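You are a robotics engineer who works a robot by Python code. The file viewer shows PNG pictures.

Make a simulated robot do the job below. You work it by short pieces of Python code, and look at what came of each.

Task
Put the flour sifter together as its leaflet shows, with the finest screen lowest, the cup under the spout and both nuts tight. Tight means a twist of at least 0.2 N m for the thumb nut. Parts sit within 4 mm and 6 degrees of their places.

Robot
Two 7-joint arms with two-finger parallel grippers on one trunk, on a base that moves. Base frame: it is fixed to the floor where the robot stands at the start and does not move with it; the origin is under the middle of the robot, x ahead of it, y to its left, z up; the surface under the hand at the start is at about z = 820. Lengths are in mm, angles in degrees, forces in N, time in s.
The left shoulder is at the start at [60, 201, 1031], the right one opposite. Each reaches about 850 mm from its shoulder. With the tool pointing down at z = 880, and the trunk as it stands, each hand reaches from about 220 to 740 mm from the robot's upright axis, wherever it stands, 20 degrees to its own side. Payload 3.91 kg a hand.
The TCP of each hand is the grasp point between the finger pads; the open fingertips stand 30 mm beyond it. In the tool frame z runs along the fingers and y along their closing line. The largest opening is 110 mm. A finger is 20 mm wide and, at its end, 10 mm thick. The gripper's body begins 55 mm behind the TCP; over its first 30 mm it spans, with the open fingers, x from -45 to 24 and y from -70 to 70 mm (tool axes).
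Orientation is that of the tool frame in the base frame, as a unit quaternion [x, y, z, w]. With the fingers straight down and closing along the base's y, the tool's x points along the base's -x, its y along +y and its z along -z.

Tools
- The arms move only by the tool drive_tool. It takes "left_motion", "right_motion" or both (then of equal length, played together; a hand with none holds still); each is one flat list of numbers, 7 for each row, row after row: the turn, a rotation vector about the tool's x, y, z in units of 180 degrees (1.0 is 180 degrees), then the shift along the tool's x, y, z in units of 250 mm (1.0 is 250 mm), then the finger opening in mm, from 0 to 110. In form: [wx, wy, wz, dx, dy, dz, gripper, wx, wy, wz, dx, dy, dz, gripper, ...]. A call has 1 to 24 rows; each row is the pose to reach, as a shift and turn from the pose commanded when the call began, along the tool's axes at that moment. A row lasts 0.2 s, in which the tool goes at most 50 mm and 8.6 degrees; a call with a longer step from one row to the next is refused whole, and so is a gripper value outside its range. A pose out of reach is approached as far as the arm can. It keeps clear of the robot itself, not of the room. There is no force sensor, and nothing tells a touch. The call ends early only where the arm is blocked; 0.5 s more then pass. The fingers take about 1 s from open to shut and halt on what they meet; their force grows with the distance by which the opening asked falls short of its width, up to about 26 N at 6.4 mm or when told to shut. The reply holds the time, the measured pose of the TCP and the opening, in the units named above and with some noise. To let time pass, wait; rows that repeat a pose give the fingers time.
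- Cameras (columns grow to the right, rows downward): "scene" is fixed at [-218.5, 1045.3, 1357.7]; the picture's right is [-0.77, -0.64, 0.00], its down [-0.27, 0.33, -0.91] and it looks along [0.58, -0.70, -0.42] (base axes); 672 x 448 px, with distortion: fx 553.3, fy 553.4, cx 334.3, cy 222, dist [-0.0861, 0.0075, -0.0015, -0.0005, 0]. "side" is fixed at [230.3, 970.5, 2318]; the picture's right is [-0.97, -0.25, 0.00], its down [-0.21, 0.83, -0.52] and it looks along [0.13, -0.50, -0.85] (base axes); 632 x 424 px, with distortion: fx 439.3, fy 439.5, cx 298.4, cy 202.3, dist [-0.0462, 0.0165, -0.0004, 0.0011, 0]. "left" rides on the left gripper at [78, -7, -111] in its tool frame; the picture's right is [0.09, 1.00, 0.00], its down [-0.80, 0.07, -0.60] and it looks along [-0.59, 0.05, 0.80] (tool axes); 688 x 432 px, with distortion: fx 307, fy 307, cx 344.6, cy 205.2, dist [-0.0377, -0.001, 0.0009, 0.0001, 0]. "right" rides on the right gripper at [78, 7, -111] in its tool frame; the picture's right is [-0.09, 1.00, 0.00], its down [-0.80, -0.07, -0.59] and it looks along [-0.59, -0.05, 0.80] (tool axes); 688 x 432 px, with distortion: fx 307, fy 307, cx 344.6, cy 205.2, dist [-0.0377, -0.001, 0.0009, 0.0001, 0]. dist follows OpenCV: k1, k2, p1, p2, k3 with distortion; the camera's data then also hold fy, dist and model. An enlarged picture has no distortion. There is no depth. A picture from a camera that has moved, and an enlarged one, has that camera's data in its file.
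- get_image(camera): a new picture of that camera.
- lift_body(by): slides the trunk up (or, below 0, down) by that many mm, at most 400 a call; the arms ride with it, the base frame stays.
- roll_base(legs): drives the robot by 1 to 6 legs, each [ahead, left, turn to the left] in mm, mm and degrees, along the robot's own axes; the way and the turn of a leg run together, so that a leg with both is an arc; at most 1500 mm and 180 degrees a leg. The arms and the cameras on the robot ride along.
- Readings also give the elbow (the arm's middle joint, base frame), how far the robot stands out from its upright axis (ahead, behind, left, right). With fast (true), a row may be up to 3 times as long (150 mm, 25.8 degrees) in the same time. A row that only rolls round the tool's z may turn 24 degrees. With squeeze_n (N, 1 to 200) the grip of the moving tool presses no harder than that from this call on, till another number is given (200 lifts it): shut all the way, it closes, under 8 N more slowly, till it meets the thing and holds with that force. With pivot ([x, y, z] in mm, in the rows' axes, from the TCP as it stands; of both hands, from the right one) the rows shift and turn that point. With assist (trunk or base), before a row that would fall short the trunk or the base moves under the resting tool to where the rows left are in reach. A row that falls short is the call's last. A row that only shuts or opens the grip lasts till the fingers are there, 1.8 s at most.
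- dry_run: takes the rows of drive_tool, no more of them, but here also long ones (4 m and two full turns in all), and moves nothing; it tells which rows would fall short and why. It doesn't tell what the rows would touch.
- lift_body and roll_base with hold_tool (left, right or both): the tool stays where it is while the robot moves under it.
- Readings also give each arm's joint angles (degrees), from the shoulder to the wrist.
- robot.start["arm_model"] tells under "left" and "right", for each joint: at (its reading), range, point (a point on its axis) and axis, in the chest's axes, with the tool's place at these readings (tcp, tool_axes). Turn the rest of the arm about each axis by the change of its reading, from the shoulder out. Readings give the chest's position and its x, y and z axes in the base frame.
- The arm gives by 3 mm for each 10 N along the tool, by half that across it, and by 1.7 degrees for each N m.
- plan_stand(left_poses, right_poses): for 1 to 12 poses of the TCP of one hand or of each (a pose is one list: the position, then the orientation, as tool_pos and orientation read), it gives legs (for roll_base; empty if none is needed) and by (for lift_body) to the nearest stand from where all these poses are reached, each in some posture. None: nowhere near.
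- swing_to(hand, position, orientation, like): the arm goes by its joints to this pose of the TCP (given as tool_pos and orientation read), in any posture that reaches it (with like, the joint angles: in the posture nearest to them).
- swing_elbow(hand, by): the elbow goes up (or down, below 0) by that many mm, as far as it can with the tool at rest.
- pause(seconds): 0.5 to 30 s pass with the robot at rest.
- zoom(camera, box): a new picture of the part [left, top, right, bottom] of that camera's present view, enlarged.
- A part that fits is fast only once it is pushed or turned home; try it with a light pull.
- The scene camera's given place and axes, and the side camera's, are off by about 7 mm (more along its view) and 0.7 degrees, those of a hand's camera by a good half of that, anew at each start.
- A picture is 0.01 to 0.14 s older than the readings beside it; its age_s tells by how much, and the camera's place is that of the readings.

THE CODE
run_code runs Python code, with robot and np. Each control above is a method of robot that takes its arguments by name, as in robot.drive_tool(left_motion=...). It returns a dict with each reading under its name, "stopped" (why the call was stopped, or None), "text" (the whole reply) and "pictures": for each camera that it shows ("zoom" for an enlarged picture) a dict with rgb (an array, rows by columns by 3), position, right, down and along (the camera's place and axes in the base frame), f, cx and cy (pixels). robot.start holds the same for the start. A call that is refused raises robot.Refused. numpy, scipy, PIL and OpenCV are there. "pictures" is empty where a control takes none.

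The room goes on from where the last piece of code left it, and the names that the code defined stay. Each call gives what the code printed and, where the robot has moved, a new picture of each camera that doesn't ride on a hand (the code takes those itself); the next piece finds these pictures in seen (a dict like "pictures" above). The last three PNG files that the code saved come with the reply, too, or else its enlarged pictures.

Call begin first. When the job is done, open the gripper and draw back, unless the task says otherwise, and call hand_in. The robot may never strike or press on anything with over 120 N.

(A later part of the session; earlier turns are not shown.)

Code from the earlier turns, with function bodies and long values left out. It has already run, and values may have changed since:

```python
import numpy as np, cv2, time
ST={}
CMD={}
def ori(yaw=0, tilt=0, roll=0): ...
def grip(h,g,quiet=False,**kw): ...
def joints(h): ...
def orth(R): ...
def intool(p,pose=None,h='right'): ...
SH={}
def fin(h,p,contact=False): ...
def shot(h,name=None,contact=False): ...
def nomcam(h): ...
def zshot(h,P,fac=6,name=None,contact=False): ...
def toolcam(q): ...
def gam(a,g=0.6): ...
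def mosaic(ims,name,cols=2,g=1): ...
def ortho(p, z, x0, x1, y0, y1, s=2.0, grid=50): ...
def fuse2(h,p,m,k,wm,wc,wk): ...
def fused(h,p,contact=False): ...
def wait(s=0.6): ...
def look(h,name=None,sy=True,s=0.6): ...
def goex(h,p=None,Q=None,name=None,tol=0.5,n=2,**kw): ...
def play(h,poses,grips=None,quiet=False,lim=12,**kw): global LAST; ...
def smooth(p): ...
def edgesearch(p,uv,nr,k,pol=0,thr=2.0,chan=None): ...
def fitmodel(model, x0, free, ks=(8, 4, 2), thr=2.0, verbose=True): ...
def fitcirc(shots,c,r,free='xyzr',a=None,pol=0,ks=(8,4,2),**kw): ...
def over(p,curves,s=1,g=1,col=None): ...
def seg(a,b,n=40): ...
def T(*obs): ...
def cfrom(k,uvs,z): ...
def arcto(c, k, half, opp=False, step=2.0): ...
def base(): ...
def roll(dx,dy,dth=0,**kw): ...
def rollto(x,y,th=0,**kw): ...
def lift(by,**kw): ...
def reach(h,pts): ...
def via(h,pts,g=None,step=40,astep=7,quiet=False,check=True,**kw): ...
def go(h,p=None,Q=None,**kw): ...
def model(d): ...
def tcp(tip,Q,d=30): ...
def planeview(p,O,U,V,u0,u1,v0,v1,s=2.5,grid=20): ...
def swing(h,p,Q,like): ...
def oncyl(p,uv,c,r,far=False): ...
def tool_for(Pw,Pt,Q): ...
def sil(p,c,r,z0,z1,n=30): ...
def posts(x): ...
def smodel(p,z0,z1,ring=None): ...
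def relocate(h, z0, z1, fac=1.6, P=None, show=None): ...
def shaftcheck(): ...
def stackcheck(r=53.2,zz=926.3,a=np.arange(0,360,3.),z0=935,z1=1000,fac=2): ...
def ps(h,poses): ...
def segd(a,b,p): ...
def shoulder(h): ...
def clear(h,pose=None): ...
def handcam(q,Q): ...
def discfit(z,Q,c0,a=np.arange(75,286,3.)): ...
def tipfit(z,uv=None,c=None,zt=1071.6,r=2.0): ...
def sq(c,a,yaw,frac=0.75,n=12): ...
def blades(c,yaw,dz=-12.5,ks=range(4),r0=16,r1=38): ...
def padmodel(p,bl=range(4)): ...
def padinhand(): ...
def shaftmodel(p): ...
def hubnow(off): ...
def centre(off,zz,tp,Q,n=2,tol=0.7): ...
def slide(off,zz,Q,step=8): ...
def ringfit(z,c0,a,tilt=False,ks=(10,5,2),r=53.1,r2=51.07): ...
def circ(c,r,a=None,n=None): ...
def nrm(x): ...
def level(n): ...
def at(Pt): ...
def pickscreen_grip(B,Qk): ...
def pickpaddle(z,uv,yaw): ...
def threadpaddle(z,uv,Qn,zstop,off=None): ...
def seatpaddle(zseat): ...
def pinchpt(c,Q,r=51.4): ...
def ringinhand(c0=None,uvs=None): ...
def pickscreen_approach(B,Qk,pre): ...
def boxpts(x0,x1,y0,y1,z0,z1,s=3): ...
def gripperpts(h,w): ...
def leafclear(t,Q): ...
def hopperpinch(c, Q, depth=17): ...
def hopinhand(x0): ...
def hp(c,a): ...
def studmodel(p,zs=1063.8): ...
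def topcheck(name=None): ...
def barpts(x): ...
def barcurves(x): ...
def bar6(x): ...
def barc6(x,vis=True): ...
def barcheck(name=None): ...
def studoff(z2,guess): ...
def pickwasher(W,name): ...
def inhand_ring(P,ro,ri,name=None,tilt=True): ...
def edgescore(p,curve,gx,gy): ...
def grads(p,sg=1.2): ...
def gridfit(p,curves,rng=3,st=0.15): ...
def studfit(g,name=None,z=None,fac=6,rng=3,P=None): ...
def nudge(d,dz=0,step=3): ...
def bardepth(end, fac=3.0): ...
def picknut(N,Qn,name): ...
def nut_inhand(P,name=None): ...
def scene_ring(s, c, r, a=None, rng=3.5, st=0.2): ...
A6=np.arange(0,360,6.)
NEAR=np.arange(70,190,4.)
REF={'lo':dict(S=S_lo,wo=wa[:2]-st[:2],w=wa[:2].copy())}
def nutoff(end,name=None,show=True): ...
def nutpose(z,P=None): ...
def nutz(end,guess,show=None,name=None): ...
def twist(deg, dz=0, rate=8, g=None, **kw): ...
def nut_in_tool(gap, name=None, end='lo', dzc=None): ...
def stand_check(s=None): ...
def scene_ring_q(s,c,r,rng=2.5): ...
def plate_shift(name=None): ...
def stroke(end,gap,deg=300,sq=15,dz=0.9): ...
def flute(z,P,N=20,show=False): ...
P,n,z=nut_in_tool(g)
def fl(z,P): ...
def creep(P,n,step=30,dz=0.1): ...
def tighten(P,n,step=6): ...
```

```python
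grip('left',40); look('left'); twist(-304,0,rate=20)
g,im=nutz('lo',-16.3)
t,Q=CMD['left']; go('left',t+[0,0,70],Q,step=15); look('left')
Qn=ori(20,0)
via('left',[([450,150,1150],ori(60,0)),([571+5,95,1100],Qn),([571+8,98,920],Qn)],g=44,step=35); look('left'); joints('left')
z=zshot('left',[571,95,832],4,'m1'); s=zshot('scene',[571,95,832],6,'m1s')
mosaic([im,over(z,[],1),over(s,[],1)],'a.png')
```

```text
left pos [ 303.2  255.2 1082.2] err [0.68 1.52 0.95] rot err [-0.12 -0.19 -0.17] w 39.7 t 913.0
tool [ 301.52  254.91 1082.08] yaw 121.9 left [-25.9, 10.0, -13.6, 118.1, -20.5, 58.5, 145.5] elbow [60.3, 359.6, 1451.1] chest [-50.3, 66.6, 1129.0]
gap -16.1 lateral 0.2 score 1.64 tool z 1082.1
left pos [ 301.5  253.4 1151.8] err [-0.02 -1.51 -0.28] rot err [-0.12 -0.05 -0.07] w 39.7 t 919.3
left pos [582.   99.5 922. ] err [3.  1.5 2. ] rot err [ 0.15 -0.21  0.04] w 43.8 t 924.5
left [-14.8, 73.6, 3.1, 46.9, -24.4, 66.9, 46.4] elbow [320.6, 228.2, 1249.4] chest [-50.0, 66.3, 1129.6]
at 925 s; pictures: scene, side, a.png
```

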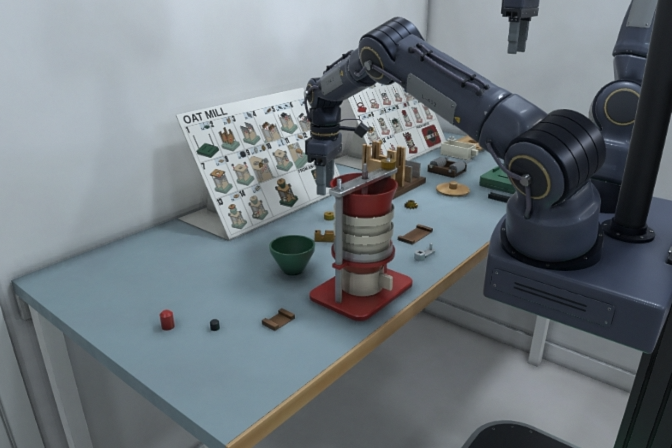

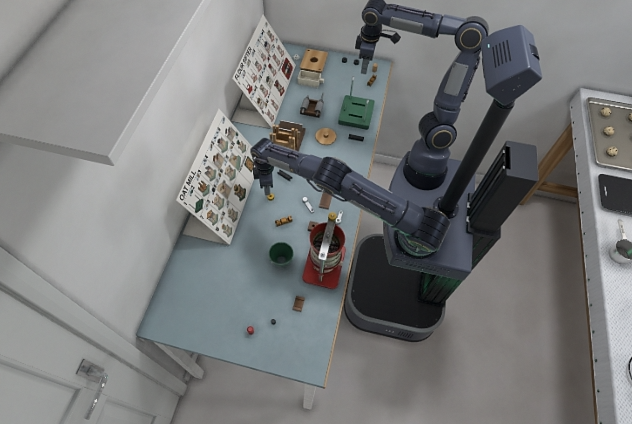

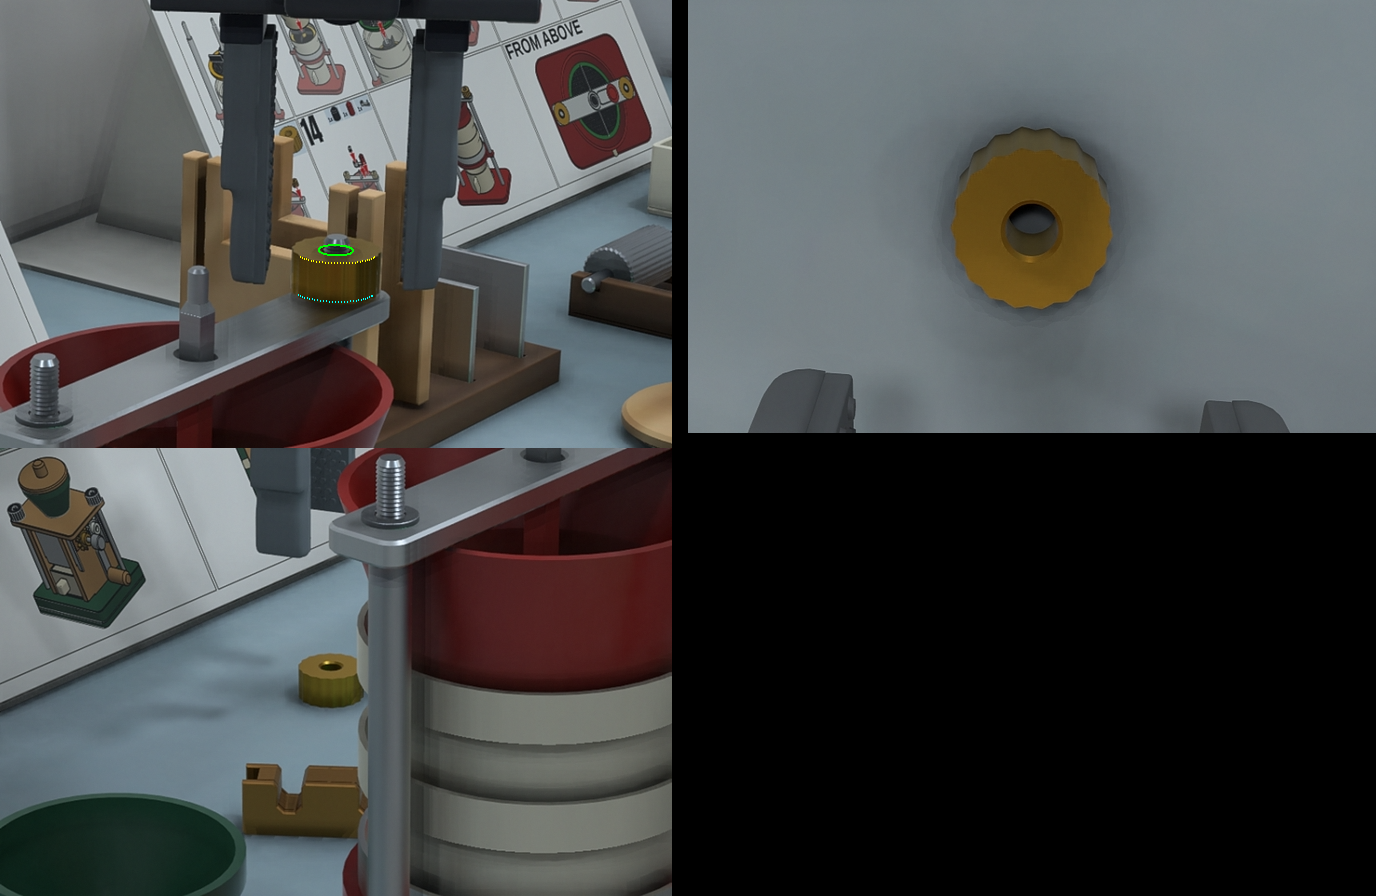

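```python
z=SH['m1'];s=SH['m1s']
A=T((z,(343.5,230.5)),(s,(330.5,217.5)))[0]; print(A)
N2=fitcirc([z],[A[0],A[1],832.8],5.17,'xy',ks=(6,3,2))
assert clear('left',([N2[0],N2[1],854],Qn))>25
N2=picknut(N2,Qn,'m2'); clear('left')
```

```text
[571.55  95.67 834.01]
fit [572.35  95.93 832.8    5.17] inl 44 / 120 med 0.67
left arm clearance to posts 78 elbow [ 330.59  223.98 1216.86]
left pos [570.6  96.7 872.2] err [-1.75  0.77  0.2 ] rot err [ 0.13 -0.09  0.04] w 39.5 t 926.6
grid d -1.5 0.1 score 2.31 next 1.35
fit [570.8   95.93 832.8    5.17] inl 116 / 120 med 0.13
left pos [571.5  97.2 854.6] err [0.7  1.27 0.6 ] rot err [-0.08  0.45  0.04] w 39.5 t 928.4
tool [571.26  97.04 854.1 ]
grid d -0.1 0.5 score 2.32 next 1.23
fit [570.66  96.47 832.8    5.17] inl 100 / 120 med 0.10
nut in tool [ 0.65 -0.32 21.31]
left arm clearance to posts 78 elbow [ 328.6  224.7 1217.4]
at 929 s; pictures: scene, side, a.png
```

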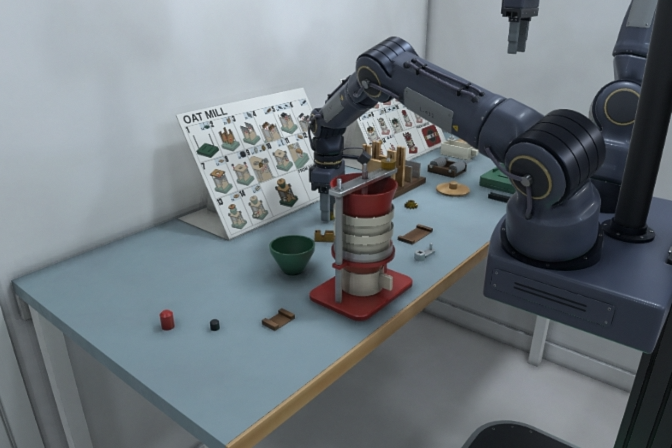

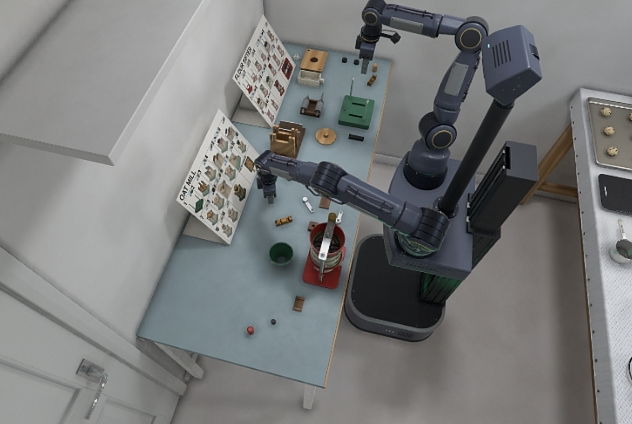

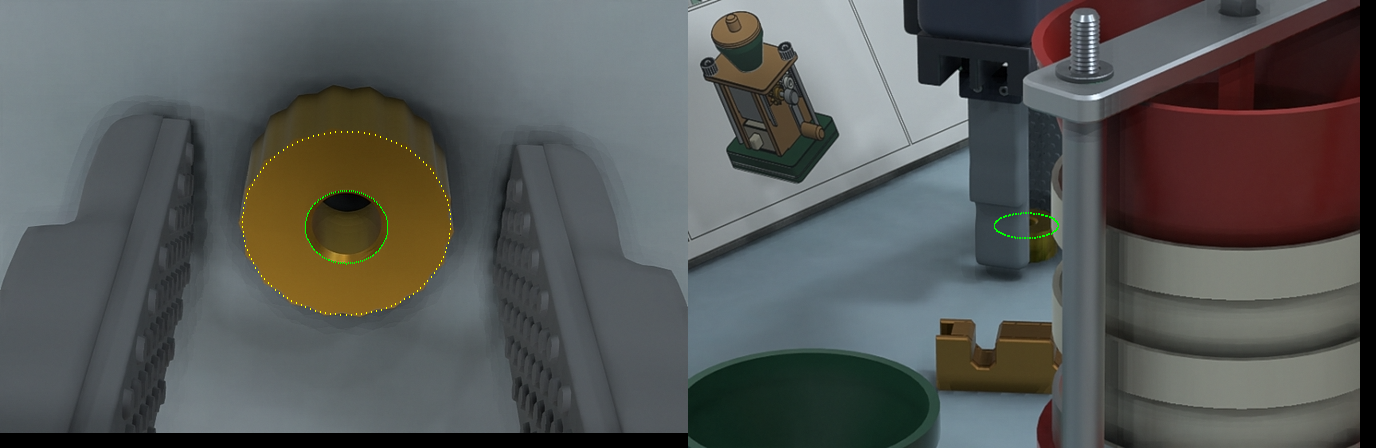

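```python
grip('left',0,squeeze_n=15); t,Q=CMD['left']
go('left',t+[0,0,25],Q,step=8)
x1,x2,im=nut_inhand([0.65,0,21.3],'m3')
assert ST['left_width']>24 and np.linalg.norm(x1[:2])<2
NIN=x1[:3].copy(); NB=NIN+[0,0,12]
YAW0=135; Qs=ori(YAW0,0)
via('left',[([560,100,1100],Qn),([450,250,1155],ori(60,0)),([302,394,1150],Qs),(tool_for([301.6,394,1097],NB,Qs),Qs)],step=35); look('left'); joints('left')
st,d,z=studfit([301.6,394],'m4',fac=4.5,P=NB)
s=zshot('scene',[301.6,393.6,1075],6,'m4s'); t,Q=z['tool']
S_hi=scene_ring(s,[301.8,393.7,1063.8],2.9,rng=2,st=0.1)
nt=scene_ring(s,t+Q.apply(NIN)-[0,0,1.5],[(5.17,0,A6),(13.1,0,NEAR),(13.1,-12,NEAR)])
dzc=(t+Q.apply(NIN))[2]-nt[2]+(S_hi[2]-1063.8)
print('S_hi',S_hi,'nut top scene',nt,'reading is high by',dzc)
st=fitcirc([z],[*(st[:2]+Q.apply([dzc*0.45,0,0])[:2]),1063.8+dzc],2.9,'xy',ks=(4,2))
wa=fitcirc([z],[st[0],st[1],1047.6+dzc],7.92,'xy',ks=(8,4,2))
print('stud-nut',st[:2]-(t+Q.apply(NB))[:2],'washer-stud',wa[:2]-st[:2],'scene lateral stud-nut',(S_hi-nt)[:2]@[0.77,0.64],'hand lateral',(st[:2]-(t+Q.apply(NIN))[:2])@[0.77,0.64],'gap',nt[2]-12-S_hi[2])
mosaic([im,over(z,[circ(st[:3],2.9),circ(wa[:3],7.92),circ(t+Q.apply(NIN),5.17)],1),over(s,[circ(nt,5.17),circ(nt,13.1),circ(nt-[0,0,12],13.1),circ(S_hi,2.9)],1)],'a.png')
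```

```text
left pos [571.9  97.  854.3] err [ 0.64 -0.04  0.2 ] rot err [ 0.11 -0.27 -0.34] w 26.3 t 931.1
left pos [572.1  96.7 880.8] err [ 0.84 -0.34  1.7 ] rot err [ 0.11 -0.27 -0.34] w 26.3 t 932.3
fit [ 0.02 -0.04 21.3   0.  ] inl 92 / 120 med 0.29
fit [ 0.07 -0.05 21.3  -1.24] inl 117 / 120 med 0.12
left pos [ 302.1  396.5 1128.9] err [ 0.54  2.52 -1.4 ] rot err [-0.34  0.39 -0.18] w 26.3 t 938.7
left [-12.4, 1.0, -21.6, 108.2, -20.5, 69.1, 132.2] elbow [11.9, 385.1, 1446.8] chest [-50.7, 67.5, 1128.0]
grid d 0.3 1.2 score 1.54 next 1.07
fit [ 301.85  395.17 1063.8     2.9 ] inl 72 / 120 med 0.21
stud-part [ 0.28 -1.28] part top z 1096.136838871757
scene ring du -0.30 dz 0.20 score 2.51
scene ring du -1.30 dz 0.50 score 2.54
S_hi [ 301.57  393.51 1064.  ] nut top scene [ 300.64  395.68 1107.14] reading is high by 1.2000000000000455
fit [ 302.23  394.86 1065.      2.9 ] inl 74 / 120 med 0.16
fit [ 302.62  394.45 1048.8     7.92] inl 70 / 120 med 0.22
stud-nut [ 0.65 -1.59] washer-stud [ 0.4  -0.42] scene lateral stud-nut -0.6748344666565396 hand lateral -0.6050720122880415 gap 31.136532986300608
at 939 s; pictures: scene, side, a.png
```

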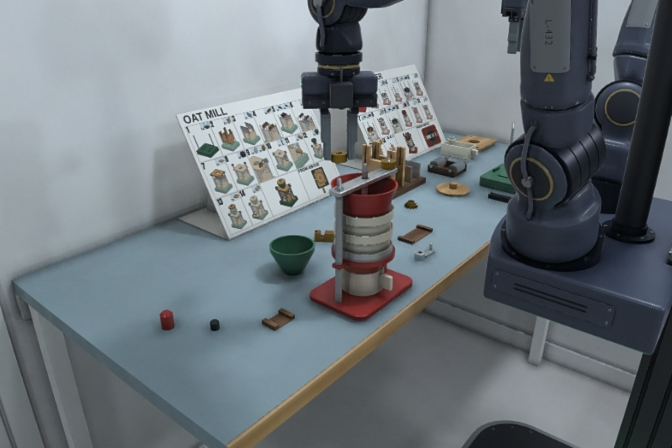

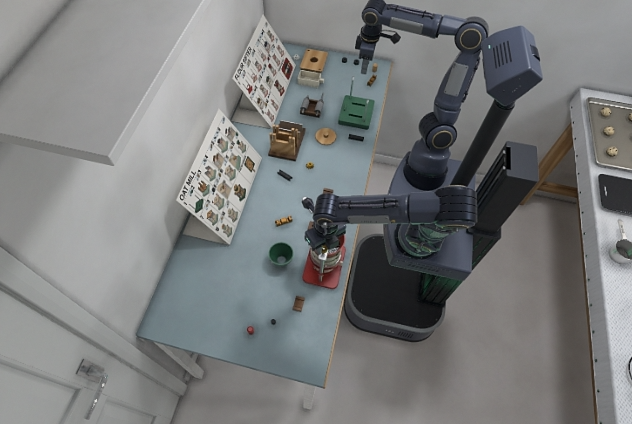

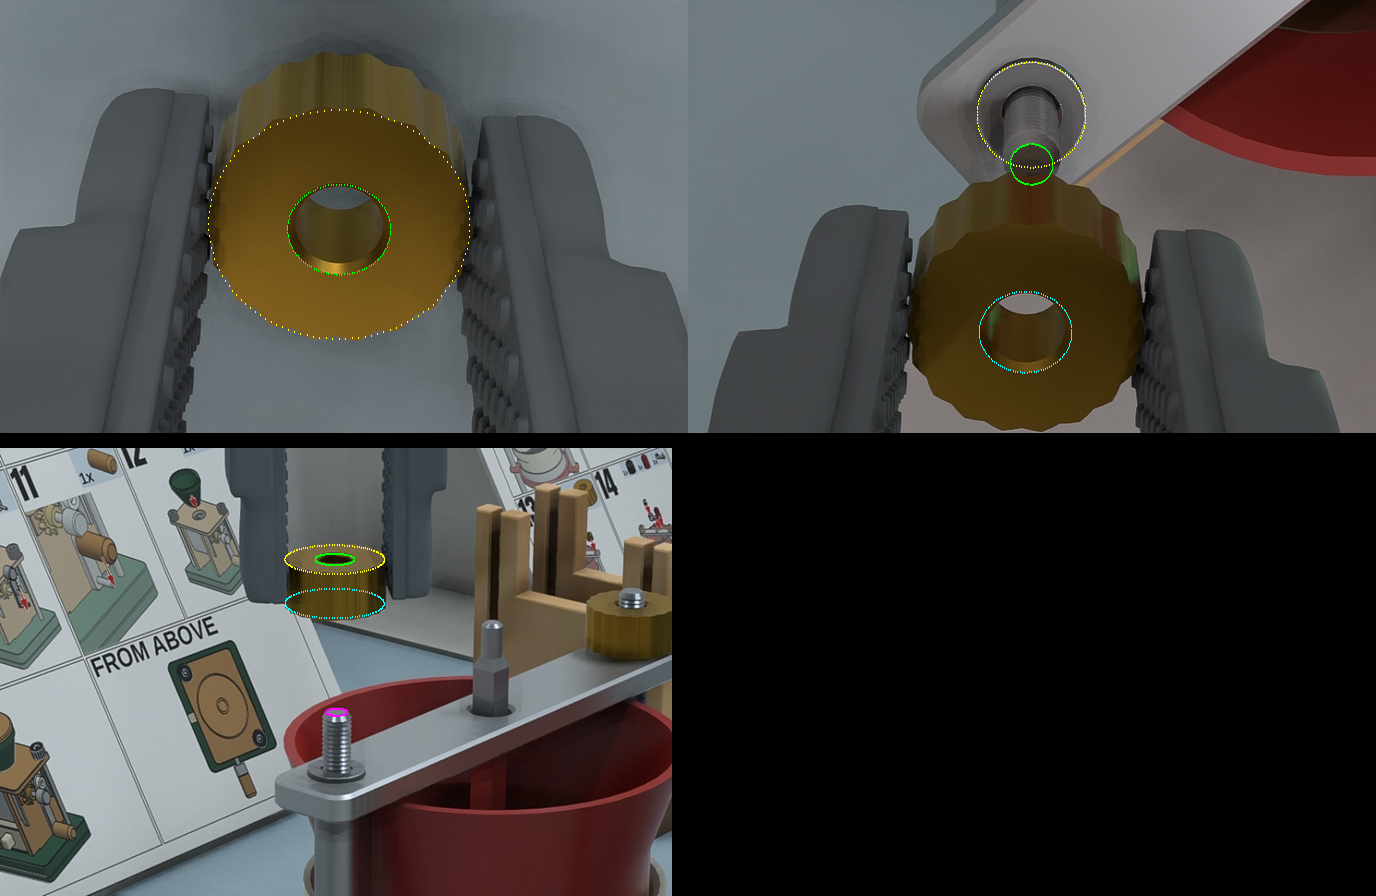

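```python
REF['hi']=dict(S=S_hi,wo=wa[:2]-st[:2],w=wa[:2].copy())
t,Q=CMD['left']
go('left',t+[0.6,-1.5,-27.5],Qs,step=6); look('left')
d,gap=nutoff('hi','m5')
```

```text
left pos [ 302.   394.3 1101.9] err [-0.31 -0.8  -0.04] rot err [-0.    0.   -0.03] w 26.3 t 940.7
scene ring du 0.20 dz 1.40 score 2.53
grid d -1.0 -1.0 score 2.37 next 2.13
fit [ 301.66  393.51 1048.1     7.92] inl 46 / 51 med 0.14
stud-nut [-0.32 -0.4 ] gap 4.7 dzc 0.5 lateral scene -0.76 hand -0.50
at 941 s; pictures: scene, side, a.png
```

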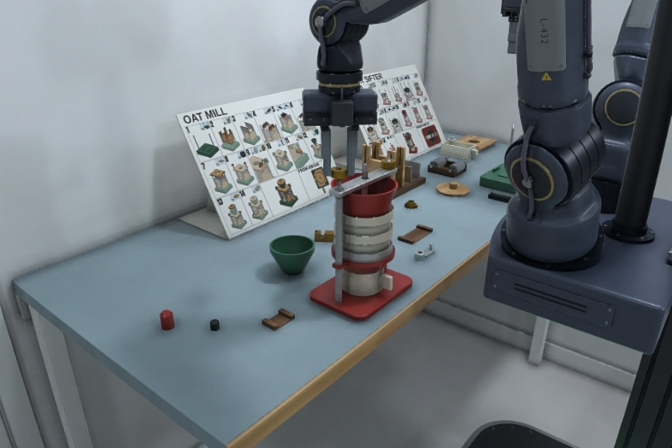

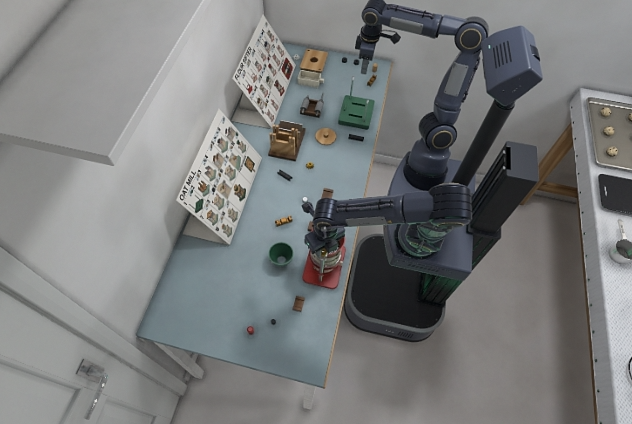

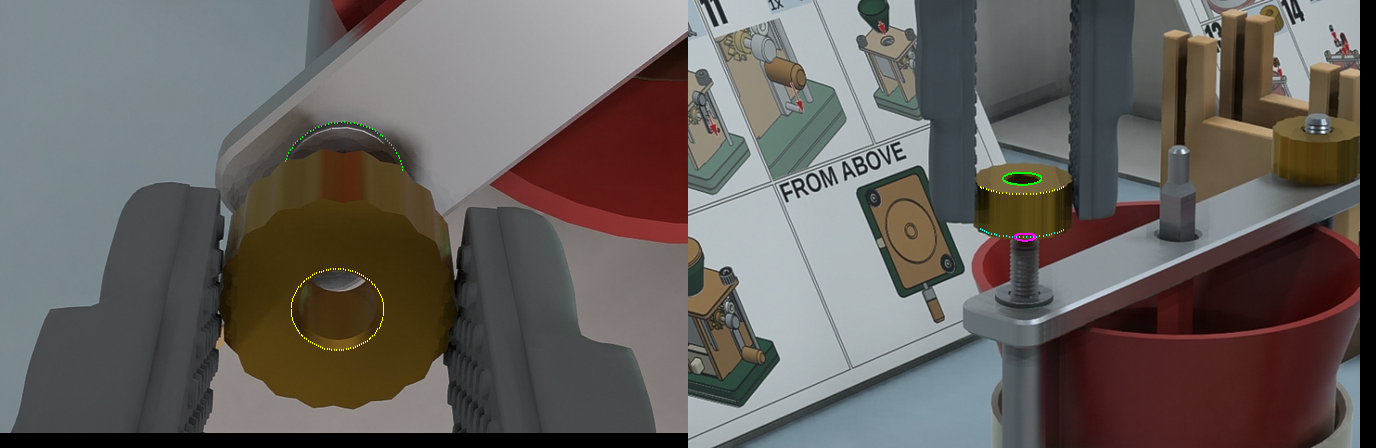

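```python
t,Q=CMD['left']
via('left',[(t+[-0.8,0.1,-2],Qs),(t+[-0.8,0.1,-7.5],Qs)],step=1.2,check=False); look('left')
g0,im=nutz('hi',-2.5); ims=[im]
if g0<-1.8:
    for i in range(5):
        dz=-3 if g0>-7.5 else -2
        nudge([0,0],dz,step=0.8); g1,im=nutz('hi',g0+dz*0.7); ims.append(im)
        stop=g0-g1<0.7; g0=g1
        if stop: print('stopped following'); break
z=zshot('left',at(NB+[6,0,0]),4.5,'m6'); c,cc=nutpose(z)
mosaic(ims[:1]+ims[1:][-2:]+[over(z,cc,1,0.6)],'a.png')
```

```text
left pos [ 303.4  393.1 1092.6] err [ 2.6  -1.35 -2.22] rot err [ 0.49 -0.32  0.48] w 26.3 t 943.0
gap -4.1 lateral 0.4 score 2.48 tool z 1093.5
gap -6.2 lateral 0.2 score 2.47 tool z 1091.8
gap -9.6 lateral 0.4 score 2.50 tool z 1088.5
gap -11.3 lateral 0.2 score 2.35 tool z 1087.5
gap -11.3 lateral 0.2 score 2.33 tool z 1087.4
stopped following
fit [-0.12 -0.06 21.3   3.46] inl 80 / 120 med 0.29
at 950 s; pictures: scene, side, a.png
```

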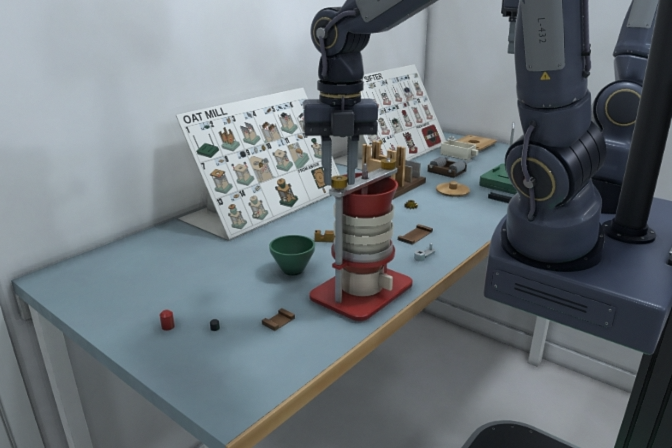

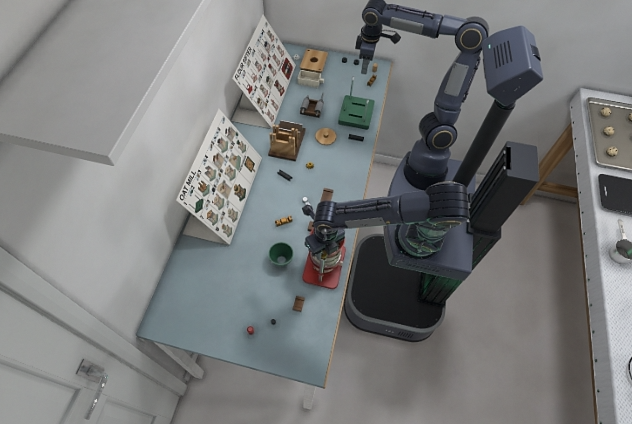

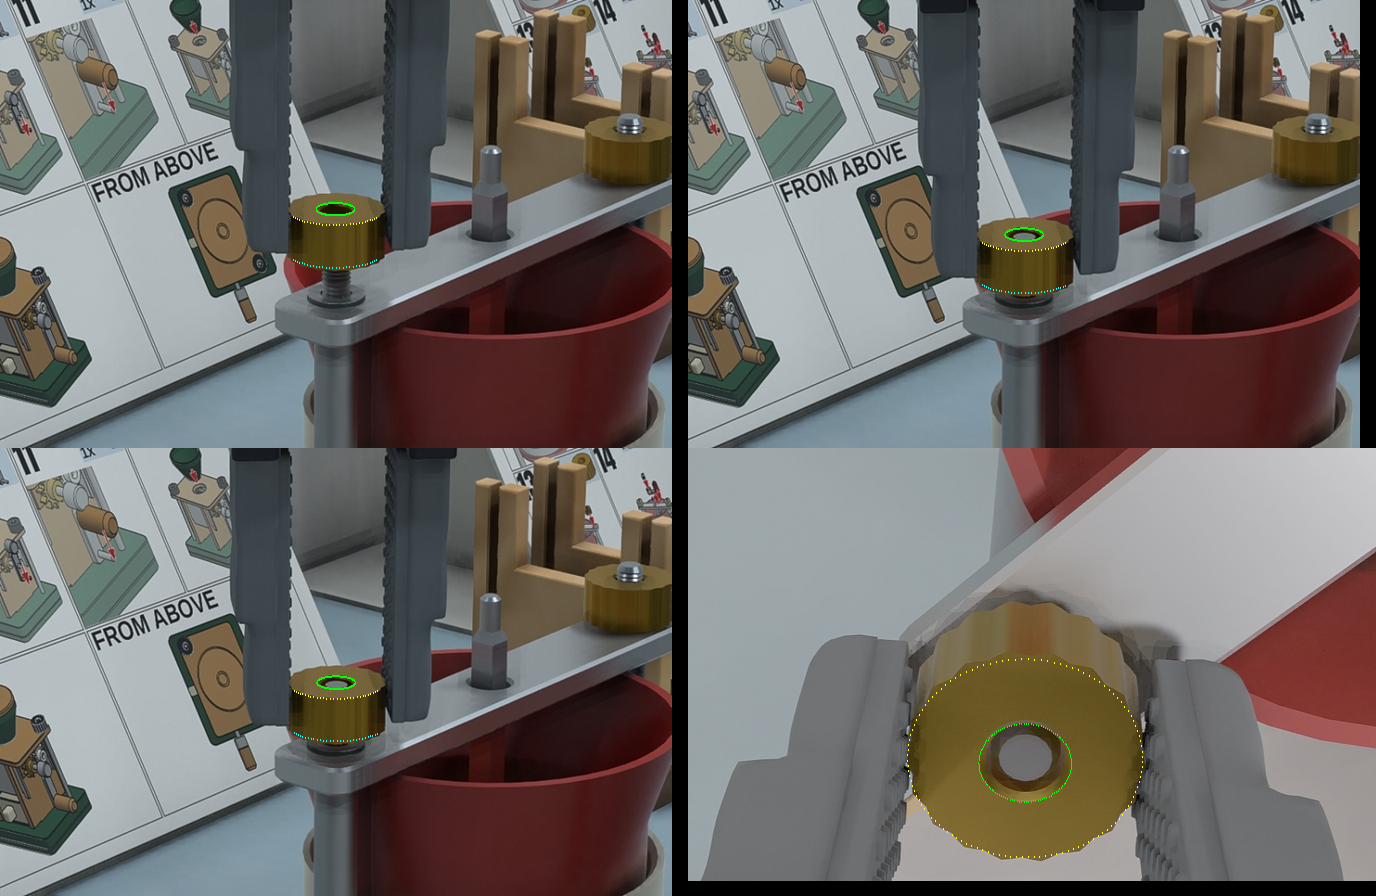

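```python
joints('left')
twist(145,0.3); twist(140,0.2); print(plate_shift())
grip('left',38); look('left'); print('released',CMD['left'][0])
twist(-285,0,rate=20)
g,im=nutz('hi',-12.2)
DZC=1.3
P,n,z=nut_in_tool(g,'m7',end='hi')
mosaic([im,over(z,[circ(n[:3],5.17),circ(n[:3],13.1)],1,0.7)],'a.png')
```

```text
left [-10.6, 4.4, -22.8, 113.1, -21.1, 59.9, 132.9] elbow [29.5, 383.5, 1447.1] chest [-51.5, 67.3, 1128.5]
tool [ 301.43  394.46 1085.64] yaw -9.6 left [-3.0, 4.3, -14.9, 113.2, -21.7, 59.9, -11.5] elbow [30.8, 382.7, 1445.1] chest [-51.3, 67.1, 1128.5]
tool [ 301.89  393.59 1085.25] yaw -149.6 left [3.9, 4.1, -7.6, 113.4, -22.3, 60.0, -150.9] elbow [27.1, 384.1, 1445.7] chest [-51.2, 67.3, 1128.4]
[(-0.1, -0.0, 1.0), (-0.2, -0.0, 1.0), (-0.0, 0.1, 1.0)]
left pos [ 302.   393.5 1084. ] err [ 0.11 -0.09 -1.25] rot err [-0.03 -0.05  0.05] w 38.5 t 959.9
released [ 302.29  394.15 1083.97]
tool [ 303.34  392.46 1083.95] yaw 135.2 left [-7.2, 4.7, -19.4, 113.3, -21.1, 59.6, 132.8] elbow [30.6, 383.8, 1449.2] chest [-50.9, 67.5, 1129.3]
gap -12.1 lateral 0.2 score 2.33 tool z 1084.0
grid d -0.6 0.4 score 1.77 next 1.08
fit [ 302.74  392.84 1064.8     5.17] inl 73 / 120 med 0.12
nut in tool [-0.69  0.18 19.15]
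at 965 s; pictures: scene, side, a.png
```

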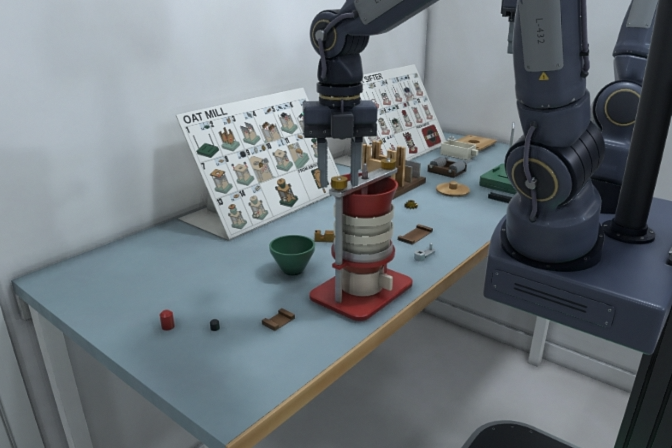

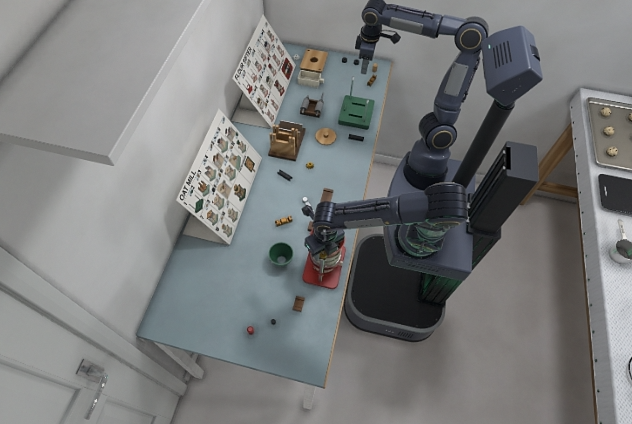

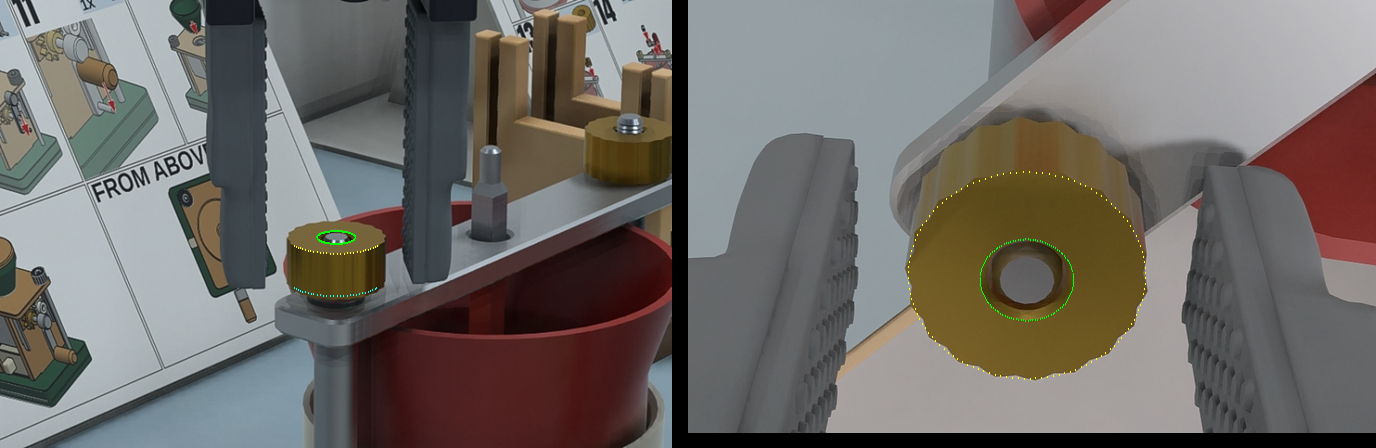

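```python
ims=[]
for i in range(3):
    g1,im=stroke('hi',g,deg=285); ims.append(im)
    if g-g1<0.6 or g1<-15.3: g=g1; break
    g=g1
mosaic(ims,'a.png')
```

```text
grid d -0.6 0.4 score 1.78 next 1.09
fit [ 302.74  392.84 1064.8     5.17] inl 71 / 120 med 0.11
nut in tool [-0.69  0.18 19.15]
tool [ 302.31  393.85 1082.72] yaw -149.7 left [6.4, 4.5, -5.3, 113.4, -22.3, 59.8, -151.2] elbow [30.7, 390.8, 1448.1] chest [-51.2, 67.3, 1129.3]
width 25.6 25.6 plate [(-0.1, -0.0, 1.0), (-0.2, -0.0, 1.0), (-0.0, 0.1, 1.0)]
tool [ 302.31  394.59 1082.29] yaw 135.0 left [-5.1, 4.6, -17.4, 113.5, -21.4, 59.2, 132.6] elbow [32.9, 383.1, 1443.5] chest [-50.9, 67.5, 1129.3]
gap -13.2 lateral 0.2 score 2.09 tool z 1082.3
grid d 0.0 -0.6 score 1.80 next 1.16
fit [ 302.26  394.04 1063.65    5.17] inl 94 / 120 med 0.11
nut in tool [ 0.33  0.48 18.64]
tool [ 301.77  394.56 1081.92] yaw -150.3 left [8.4, 4.5, -3.4, 113.5, -22.3, 59.6, -151.7] elbow [31.4, 388.3, 1441.4] chest [-51.3, 67.2, 1129.3]
width 26.2 26.2 plate [(-0.1, -0.0, 1.0), (-0.2, -0.0, 1.0), (-0.0, 0.1, 1.0)]
tool [ 302.82  393.98 1081.21] yaw 134.9 left [-3.7, 4.7, -16.0, 113.5, -21.4, 59.3, 132.6] elbow [32.2, 384.0, 1448.6] chest [-50.9, 67.5, 1129.3]
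gap -14.2 lateral 0.2 score 1.97 tool z 1081.2
grid d 0.4 -0.2 score 2.06 next 1.25
fit [ 303.16  393.73 1062.7     5.17] inl 109 / 120 med 0.13
nut in tool [ 0.42 -0.06 18.51]
tool [ 301.4   393.55 1080.63] yaw -150.2 left [9.6, 4.5, -2.3, 113.7, -22.4, 59.3, -151.6] elbow [28.6, 390.8, 1443.4] chest [-51.2, 67.2, 1129.3]
width 25.8 25.8 plate [(-0.1, -0.0, 1.0), (-0.3, -0.0, 1.0), (-0.0, 0.1, 1.0)]
tool [ 301.78  393.75 1080.88] yaw 135.0 left [-2.9, 4.7, -15.1, 113.6, -21.7, 59.2, 133.0] elbow [31.1, 383.3, 1447.9] chest [-50.9, 67.5, 1129.3]
gap -15.0 lateral -0.0 score 1.77 tool z 1080.9
at 1011 s; pictures: scene, side, a.png
```

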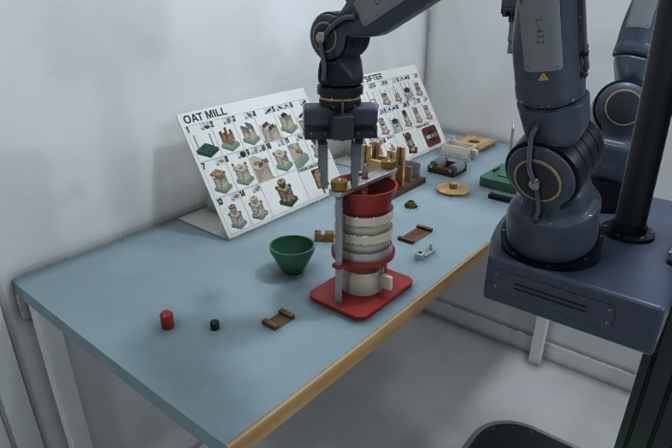

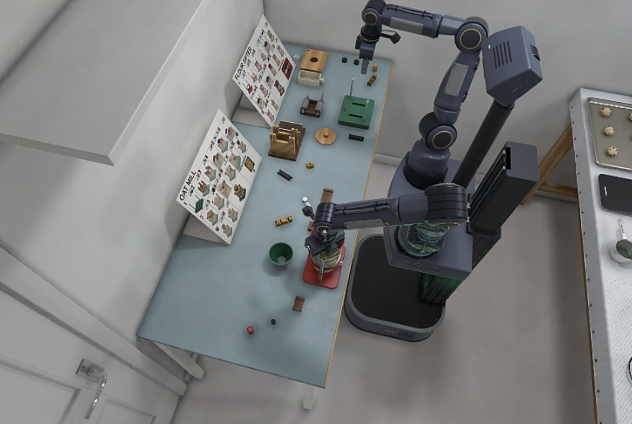

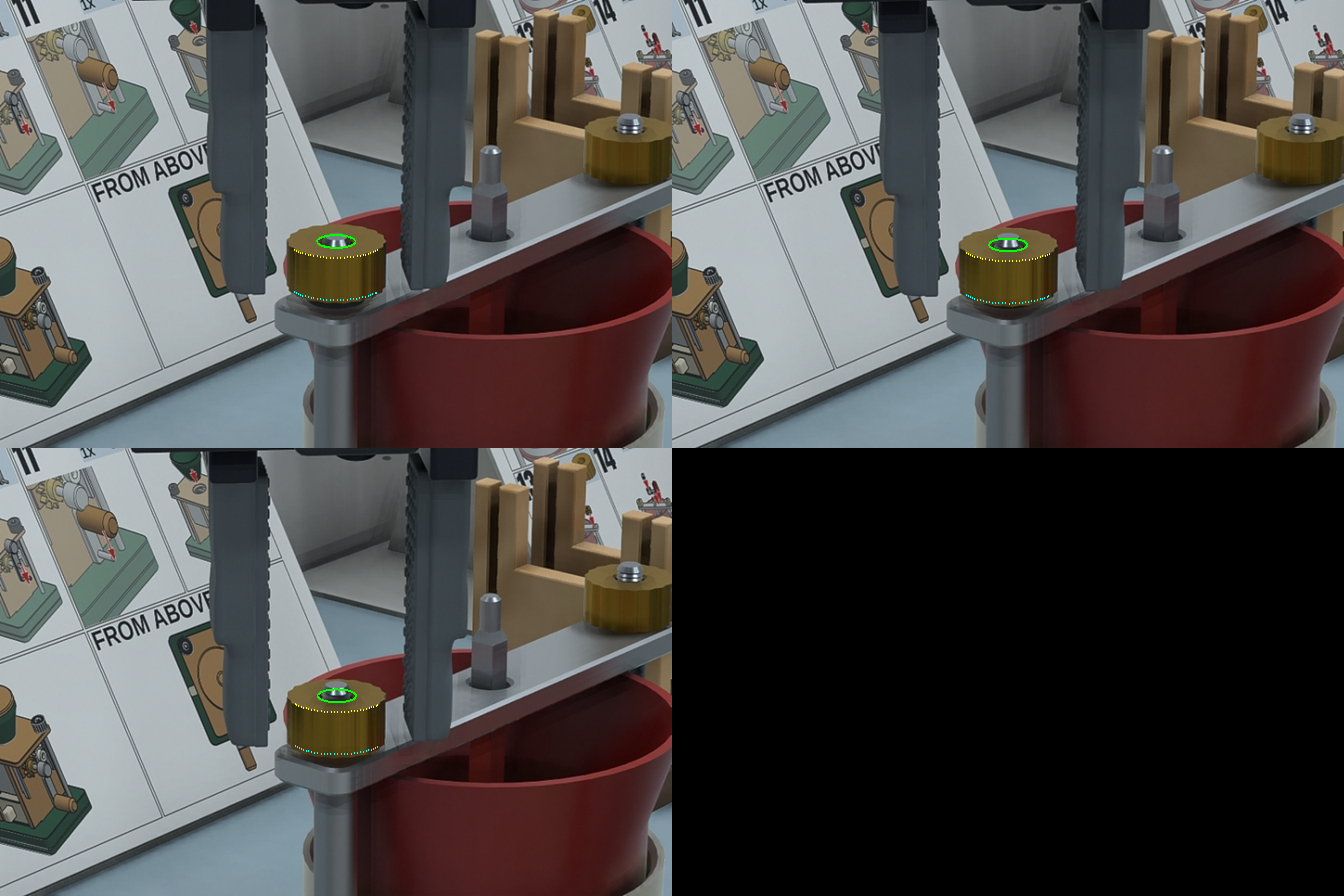

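```python
g,im=stroke('hi',g,deg=190,dz=0.3)
P,n,z=nut_in_tool(g,end='hi')
t,Q=CMD['left']; d=Q.apply([P[0],P[1],0])[:2]
if np.linalg.norm(d)>0.6: go('left',t+[0.8*d[0],0.8*d[1],0],ori(YAW0,0),step=2,quiet=True); look('left')
grip('left',0,squeeze_n=15)
P,n,z=nut_in_tool(g,end='hi')
creep(P,5,step=30,dz=0.05)
```

```text
grid d 0.6 -0.2 score 2.01 next 1.47
fit [ 302.48  393.49 1061.85    5.17] inl 95 / 120 med 0.08
nut in tool [ 0.72 -0.22 19.03]
tool [ 303.18  393.57 1081.19] yaw -55.0 left [6.4, 4.8, -5.6, 113.4, -21.9, 59.4, -56.8] elbow [31.4, 387.5, 1445.9] chest [-51.1, 67.3, 1129.3]
width 26.4 25.6 plate [(-0.1, 0.0, 1.0), (-0.1, 0.0, 1.0), (-0.0, 0.1, 1.0)]
tool [ 301.96  394.27 1081.25] yaw 135.0 left [-2.3, 4.9, -14.8, 113.3, -21.3, 59.5, 132.4] elbow [35.3, 383.5, 1446.7] chest [-50.9, 67.5, 1129.3]
gap -15.7 lateral 0.2 score 1.52 tool z 1081.3
grid d -0.2 -0.6 score 1.94 next 1.17
fit [ 301.81  393.72 1061.22    5.17] inl 95 / 120 med 0.12
nut in tool [ 0.28  0.45 20.04]
left pos [ 301.7  394.7 1081. ] err [-0.26  0.43 -0.25] rot err [ 0.03 -0.31 -0.24] w 26.1 t 1024.4
grid d 0.2 -0.2 score 1.64 next 1.09
fit [ 301.64  394.05 1061.22    5.17] inl 91 / 120 med 0.25
nut in tool [ 0.26 -0.03 19.8 ]
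flute [(5.0, 14.3), (5.4, 24.6)]
tool [ 301.45  393.37 1080.98] yaw 105.1 left [-0.8, 4.9, -13.2, 113.4, -21.3, 59.4, 102.7] elbow [33.3, 383.9, 1448.8] chest [-51.1, 67.2, 1129.3]
flute [(-5.5, 19.0), (-5.0, 7.3)] w 25.8 plate [(-0.1, 0.1, 1.0), (-0.1, 0.0, 1.0), (-0.0, 0.1, 1.0)]
SLIP or MOVE
at 1026 s; pictures: scene, side, a.png
```

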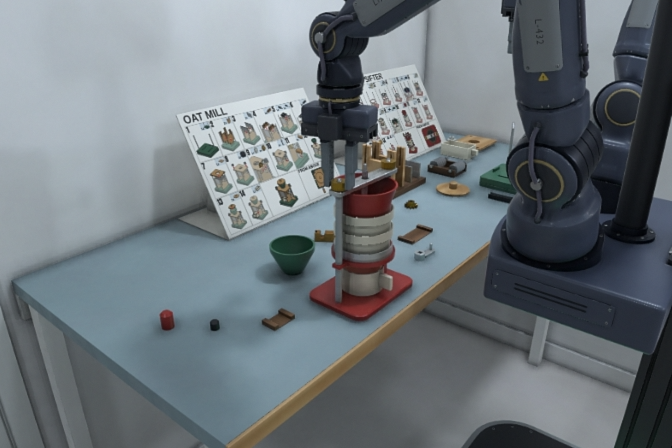

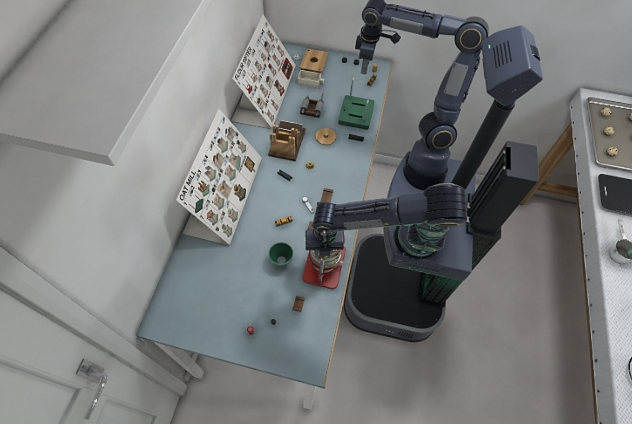

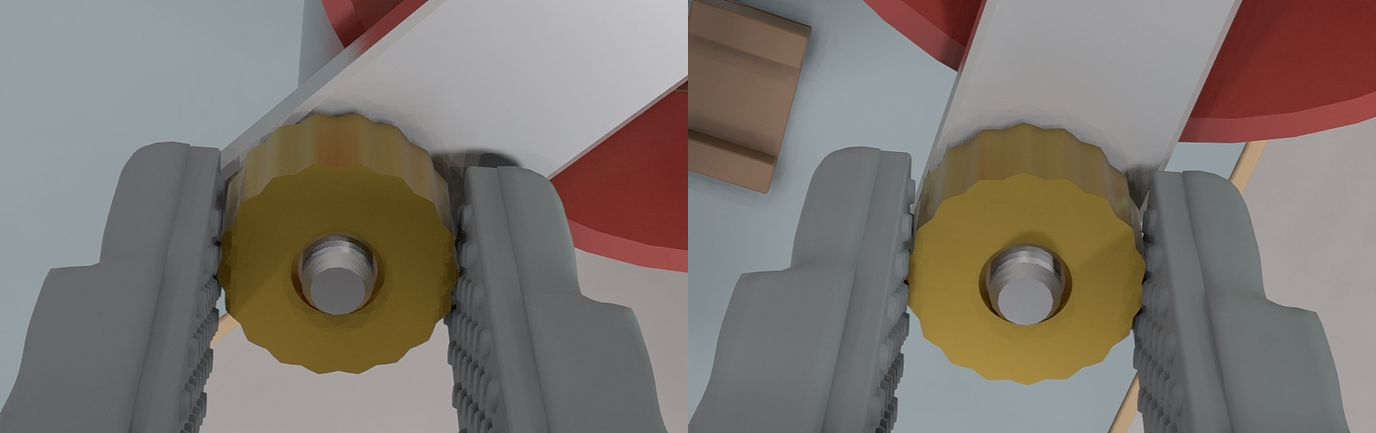

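```python
grip('left',0,squeeze_n=200); wait(0.6)
import io,contextlib
buf=io.StringIO()
with contextlib.redirect_stdout(buf): tighten(P,18,step=7)
print('\n'.join(l for l in buf.getvalue().split('\n') if not l.startswith('tool'))); joints('left')
```

```text
left pos [ 301.4  394.1 1081.5] err [-0.05  0.73  0.52] rot err [-0.02 -0.05 -0.01] w 25.6 t 1026.9
flute [(-5.5, 18.3), (-5.1, 6.7)]
   slip 0.0 nut turned in all 7.0 [(-5.5, 18.3), (-5.1, 7.3)] w 25.6 plate [(-0.1, 0.0), (-0.1, 0.0), (-0.0, 0.1)]
   slip 0.0 nut turned in all 14.0 [(-5.5, 19.1), (-5.1, 6.7)] w 25.6 plate [(-0.1, 0.1), (-0.1, 0.0), (-0.0, 0.1)]
   slip 0.0 nut turned in all 21.0 [(-5.5, 20.5), (-5.1, 7.4)] w 25.6 plate [(-0.1, 0.0), (-0.1, 0.0), (-0.1, 0.1)]
   slip 0.0 nut turned in all 28.0 [(-5.6, 18.7), (-5.0, 6.4)] w 25.6 plate [(-0.1, 0.0), (-0.1, 0.0), (-0.1, 0.1)]
   slip 0.1 nut turned in all 34.8 [(-5.7, 19.4), (-5.3, 6.4)] w 25.6 plate [(-0.1, 0.0), (-0.1, 0.0), (-0.0, 0.1)]
   slip -0.0 nut turned in all 41.8 [(-5.6, 17.2), (-5.4, 6.1)] w 25.6 plate [(-0.1, 0.1), (-0.1, 0.0), (-0.1, 0.1)]
   slip -0.0 nut turned in all 48.9 [(-5.5, 16.1), (-5.6, 6.2)] w 25.6 plate [(-0.1, 0.1), (-0.1, 0.0), (-0.1, 0.1)]
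   slip 0.1 nut turned in all 55.8 [(-5.6, 17.7), (-5.7, 7.0)] w 25.6 plate [(-0.1, 0.0), (-0.1, 0.0), (-0.1, 0.1)]
   slip 0.2 nut turned in all 62.6 [(-5.8, 17.9), (-5.9, 7.6)] w 25.6 plate [(-0.1, 0.0), (-0.2, 0.0), (-0.1, 0.1)]
   slip 0.1 nut turned in all 69.4 [(-6.0, 19.5), (-5.9, 9.4)] w 25.6 plate [(-0.1, 0.0), (-0.2, 0.0), (-0.1, 0.1)]
   slip 0.0 nut turned in all 76.4 [(-6.0, 20.8), (-6.0, 11.5)] w 25.2 plate [(-0.2, 0.0), (-0.2, 0.0), (-0.1, 0.1)]
   slip 0.1 nut turned in all 83.3 [(-6.1, 21.7), (-6.2, 13.2)] w 25.2 plate [(-0.1, 0.0), (-0.2, 0.0), (-0.1, 0.1)]
   slip 0.4 nut turned in all 89.9 [(-6.5, 22.4), (-6.5, 15.9)] w 25.5 plate [(-0.2, 0.0), (-0.2, 0.0), (-0.1, 0.1)]
   slip 0.2 nut turned in all 96.7 [(-6.8, 24.5), (-6.6, 17.6)] w 25.5 plate [(-0.2, 0.0), (-0.2, 0.0), (-0.1, 0.1)]
   slip 0.2 nut turned in all 103.5 [(-7.0, 24.2), (-6.8, 18.6)] w 25.5 plate [(-0.1, 0.0), (-0.2, 0.0), (-0.1, 0.1)]
   slip 0.1 nut turned in all 110.3 [(-7.1, 25.4), (-7.0, 18.5)] w 25.5 plate [(-0.2, 0.0), (-0.2, 0.0), (-0.1, 0.1)]
   slip 0.2 nut turned in all 117.1 [(-7.4, 23.3), (-7.1, 15.6)] w 25.5 plate [(-0.2, 0.0), (-0.2, 0.0), (-0.1, 0.1)]
   slip 0.2 nut turned in all 124.0 [(-7.4, 20.5), (-7.4, 22.0)] w 25.5 plate [(-0.2, 0.0), (-0.2, 0.0), (-0.1, 0.1)]

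left [5.0, 5.0, -6.9, 113.3, -22.1, 59.7, -22.3] elbow [34.4, 387.5, 1443.8] chest [-51.1, 66.4, 1128.8]
at 1057 s; pictures: scene, side, a.png
```

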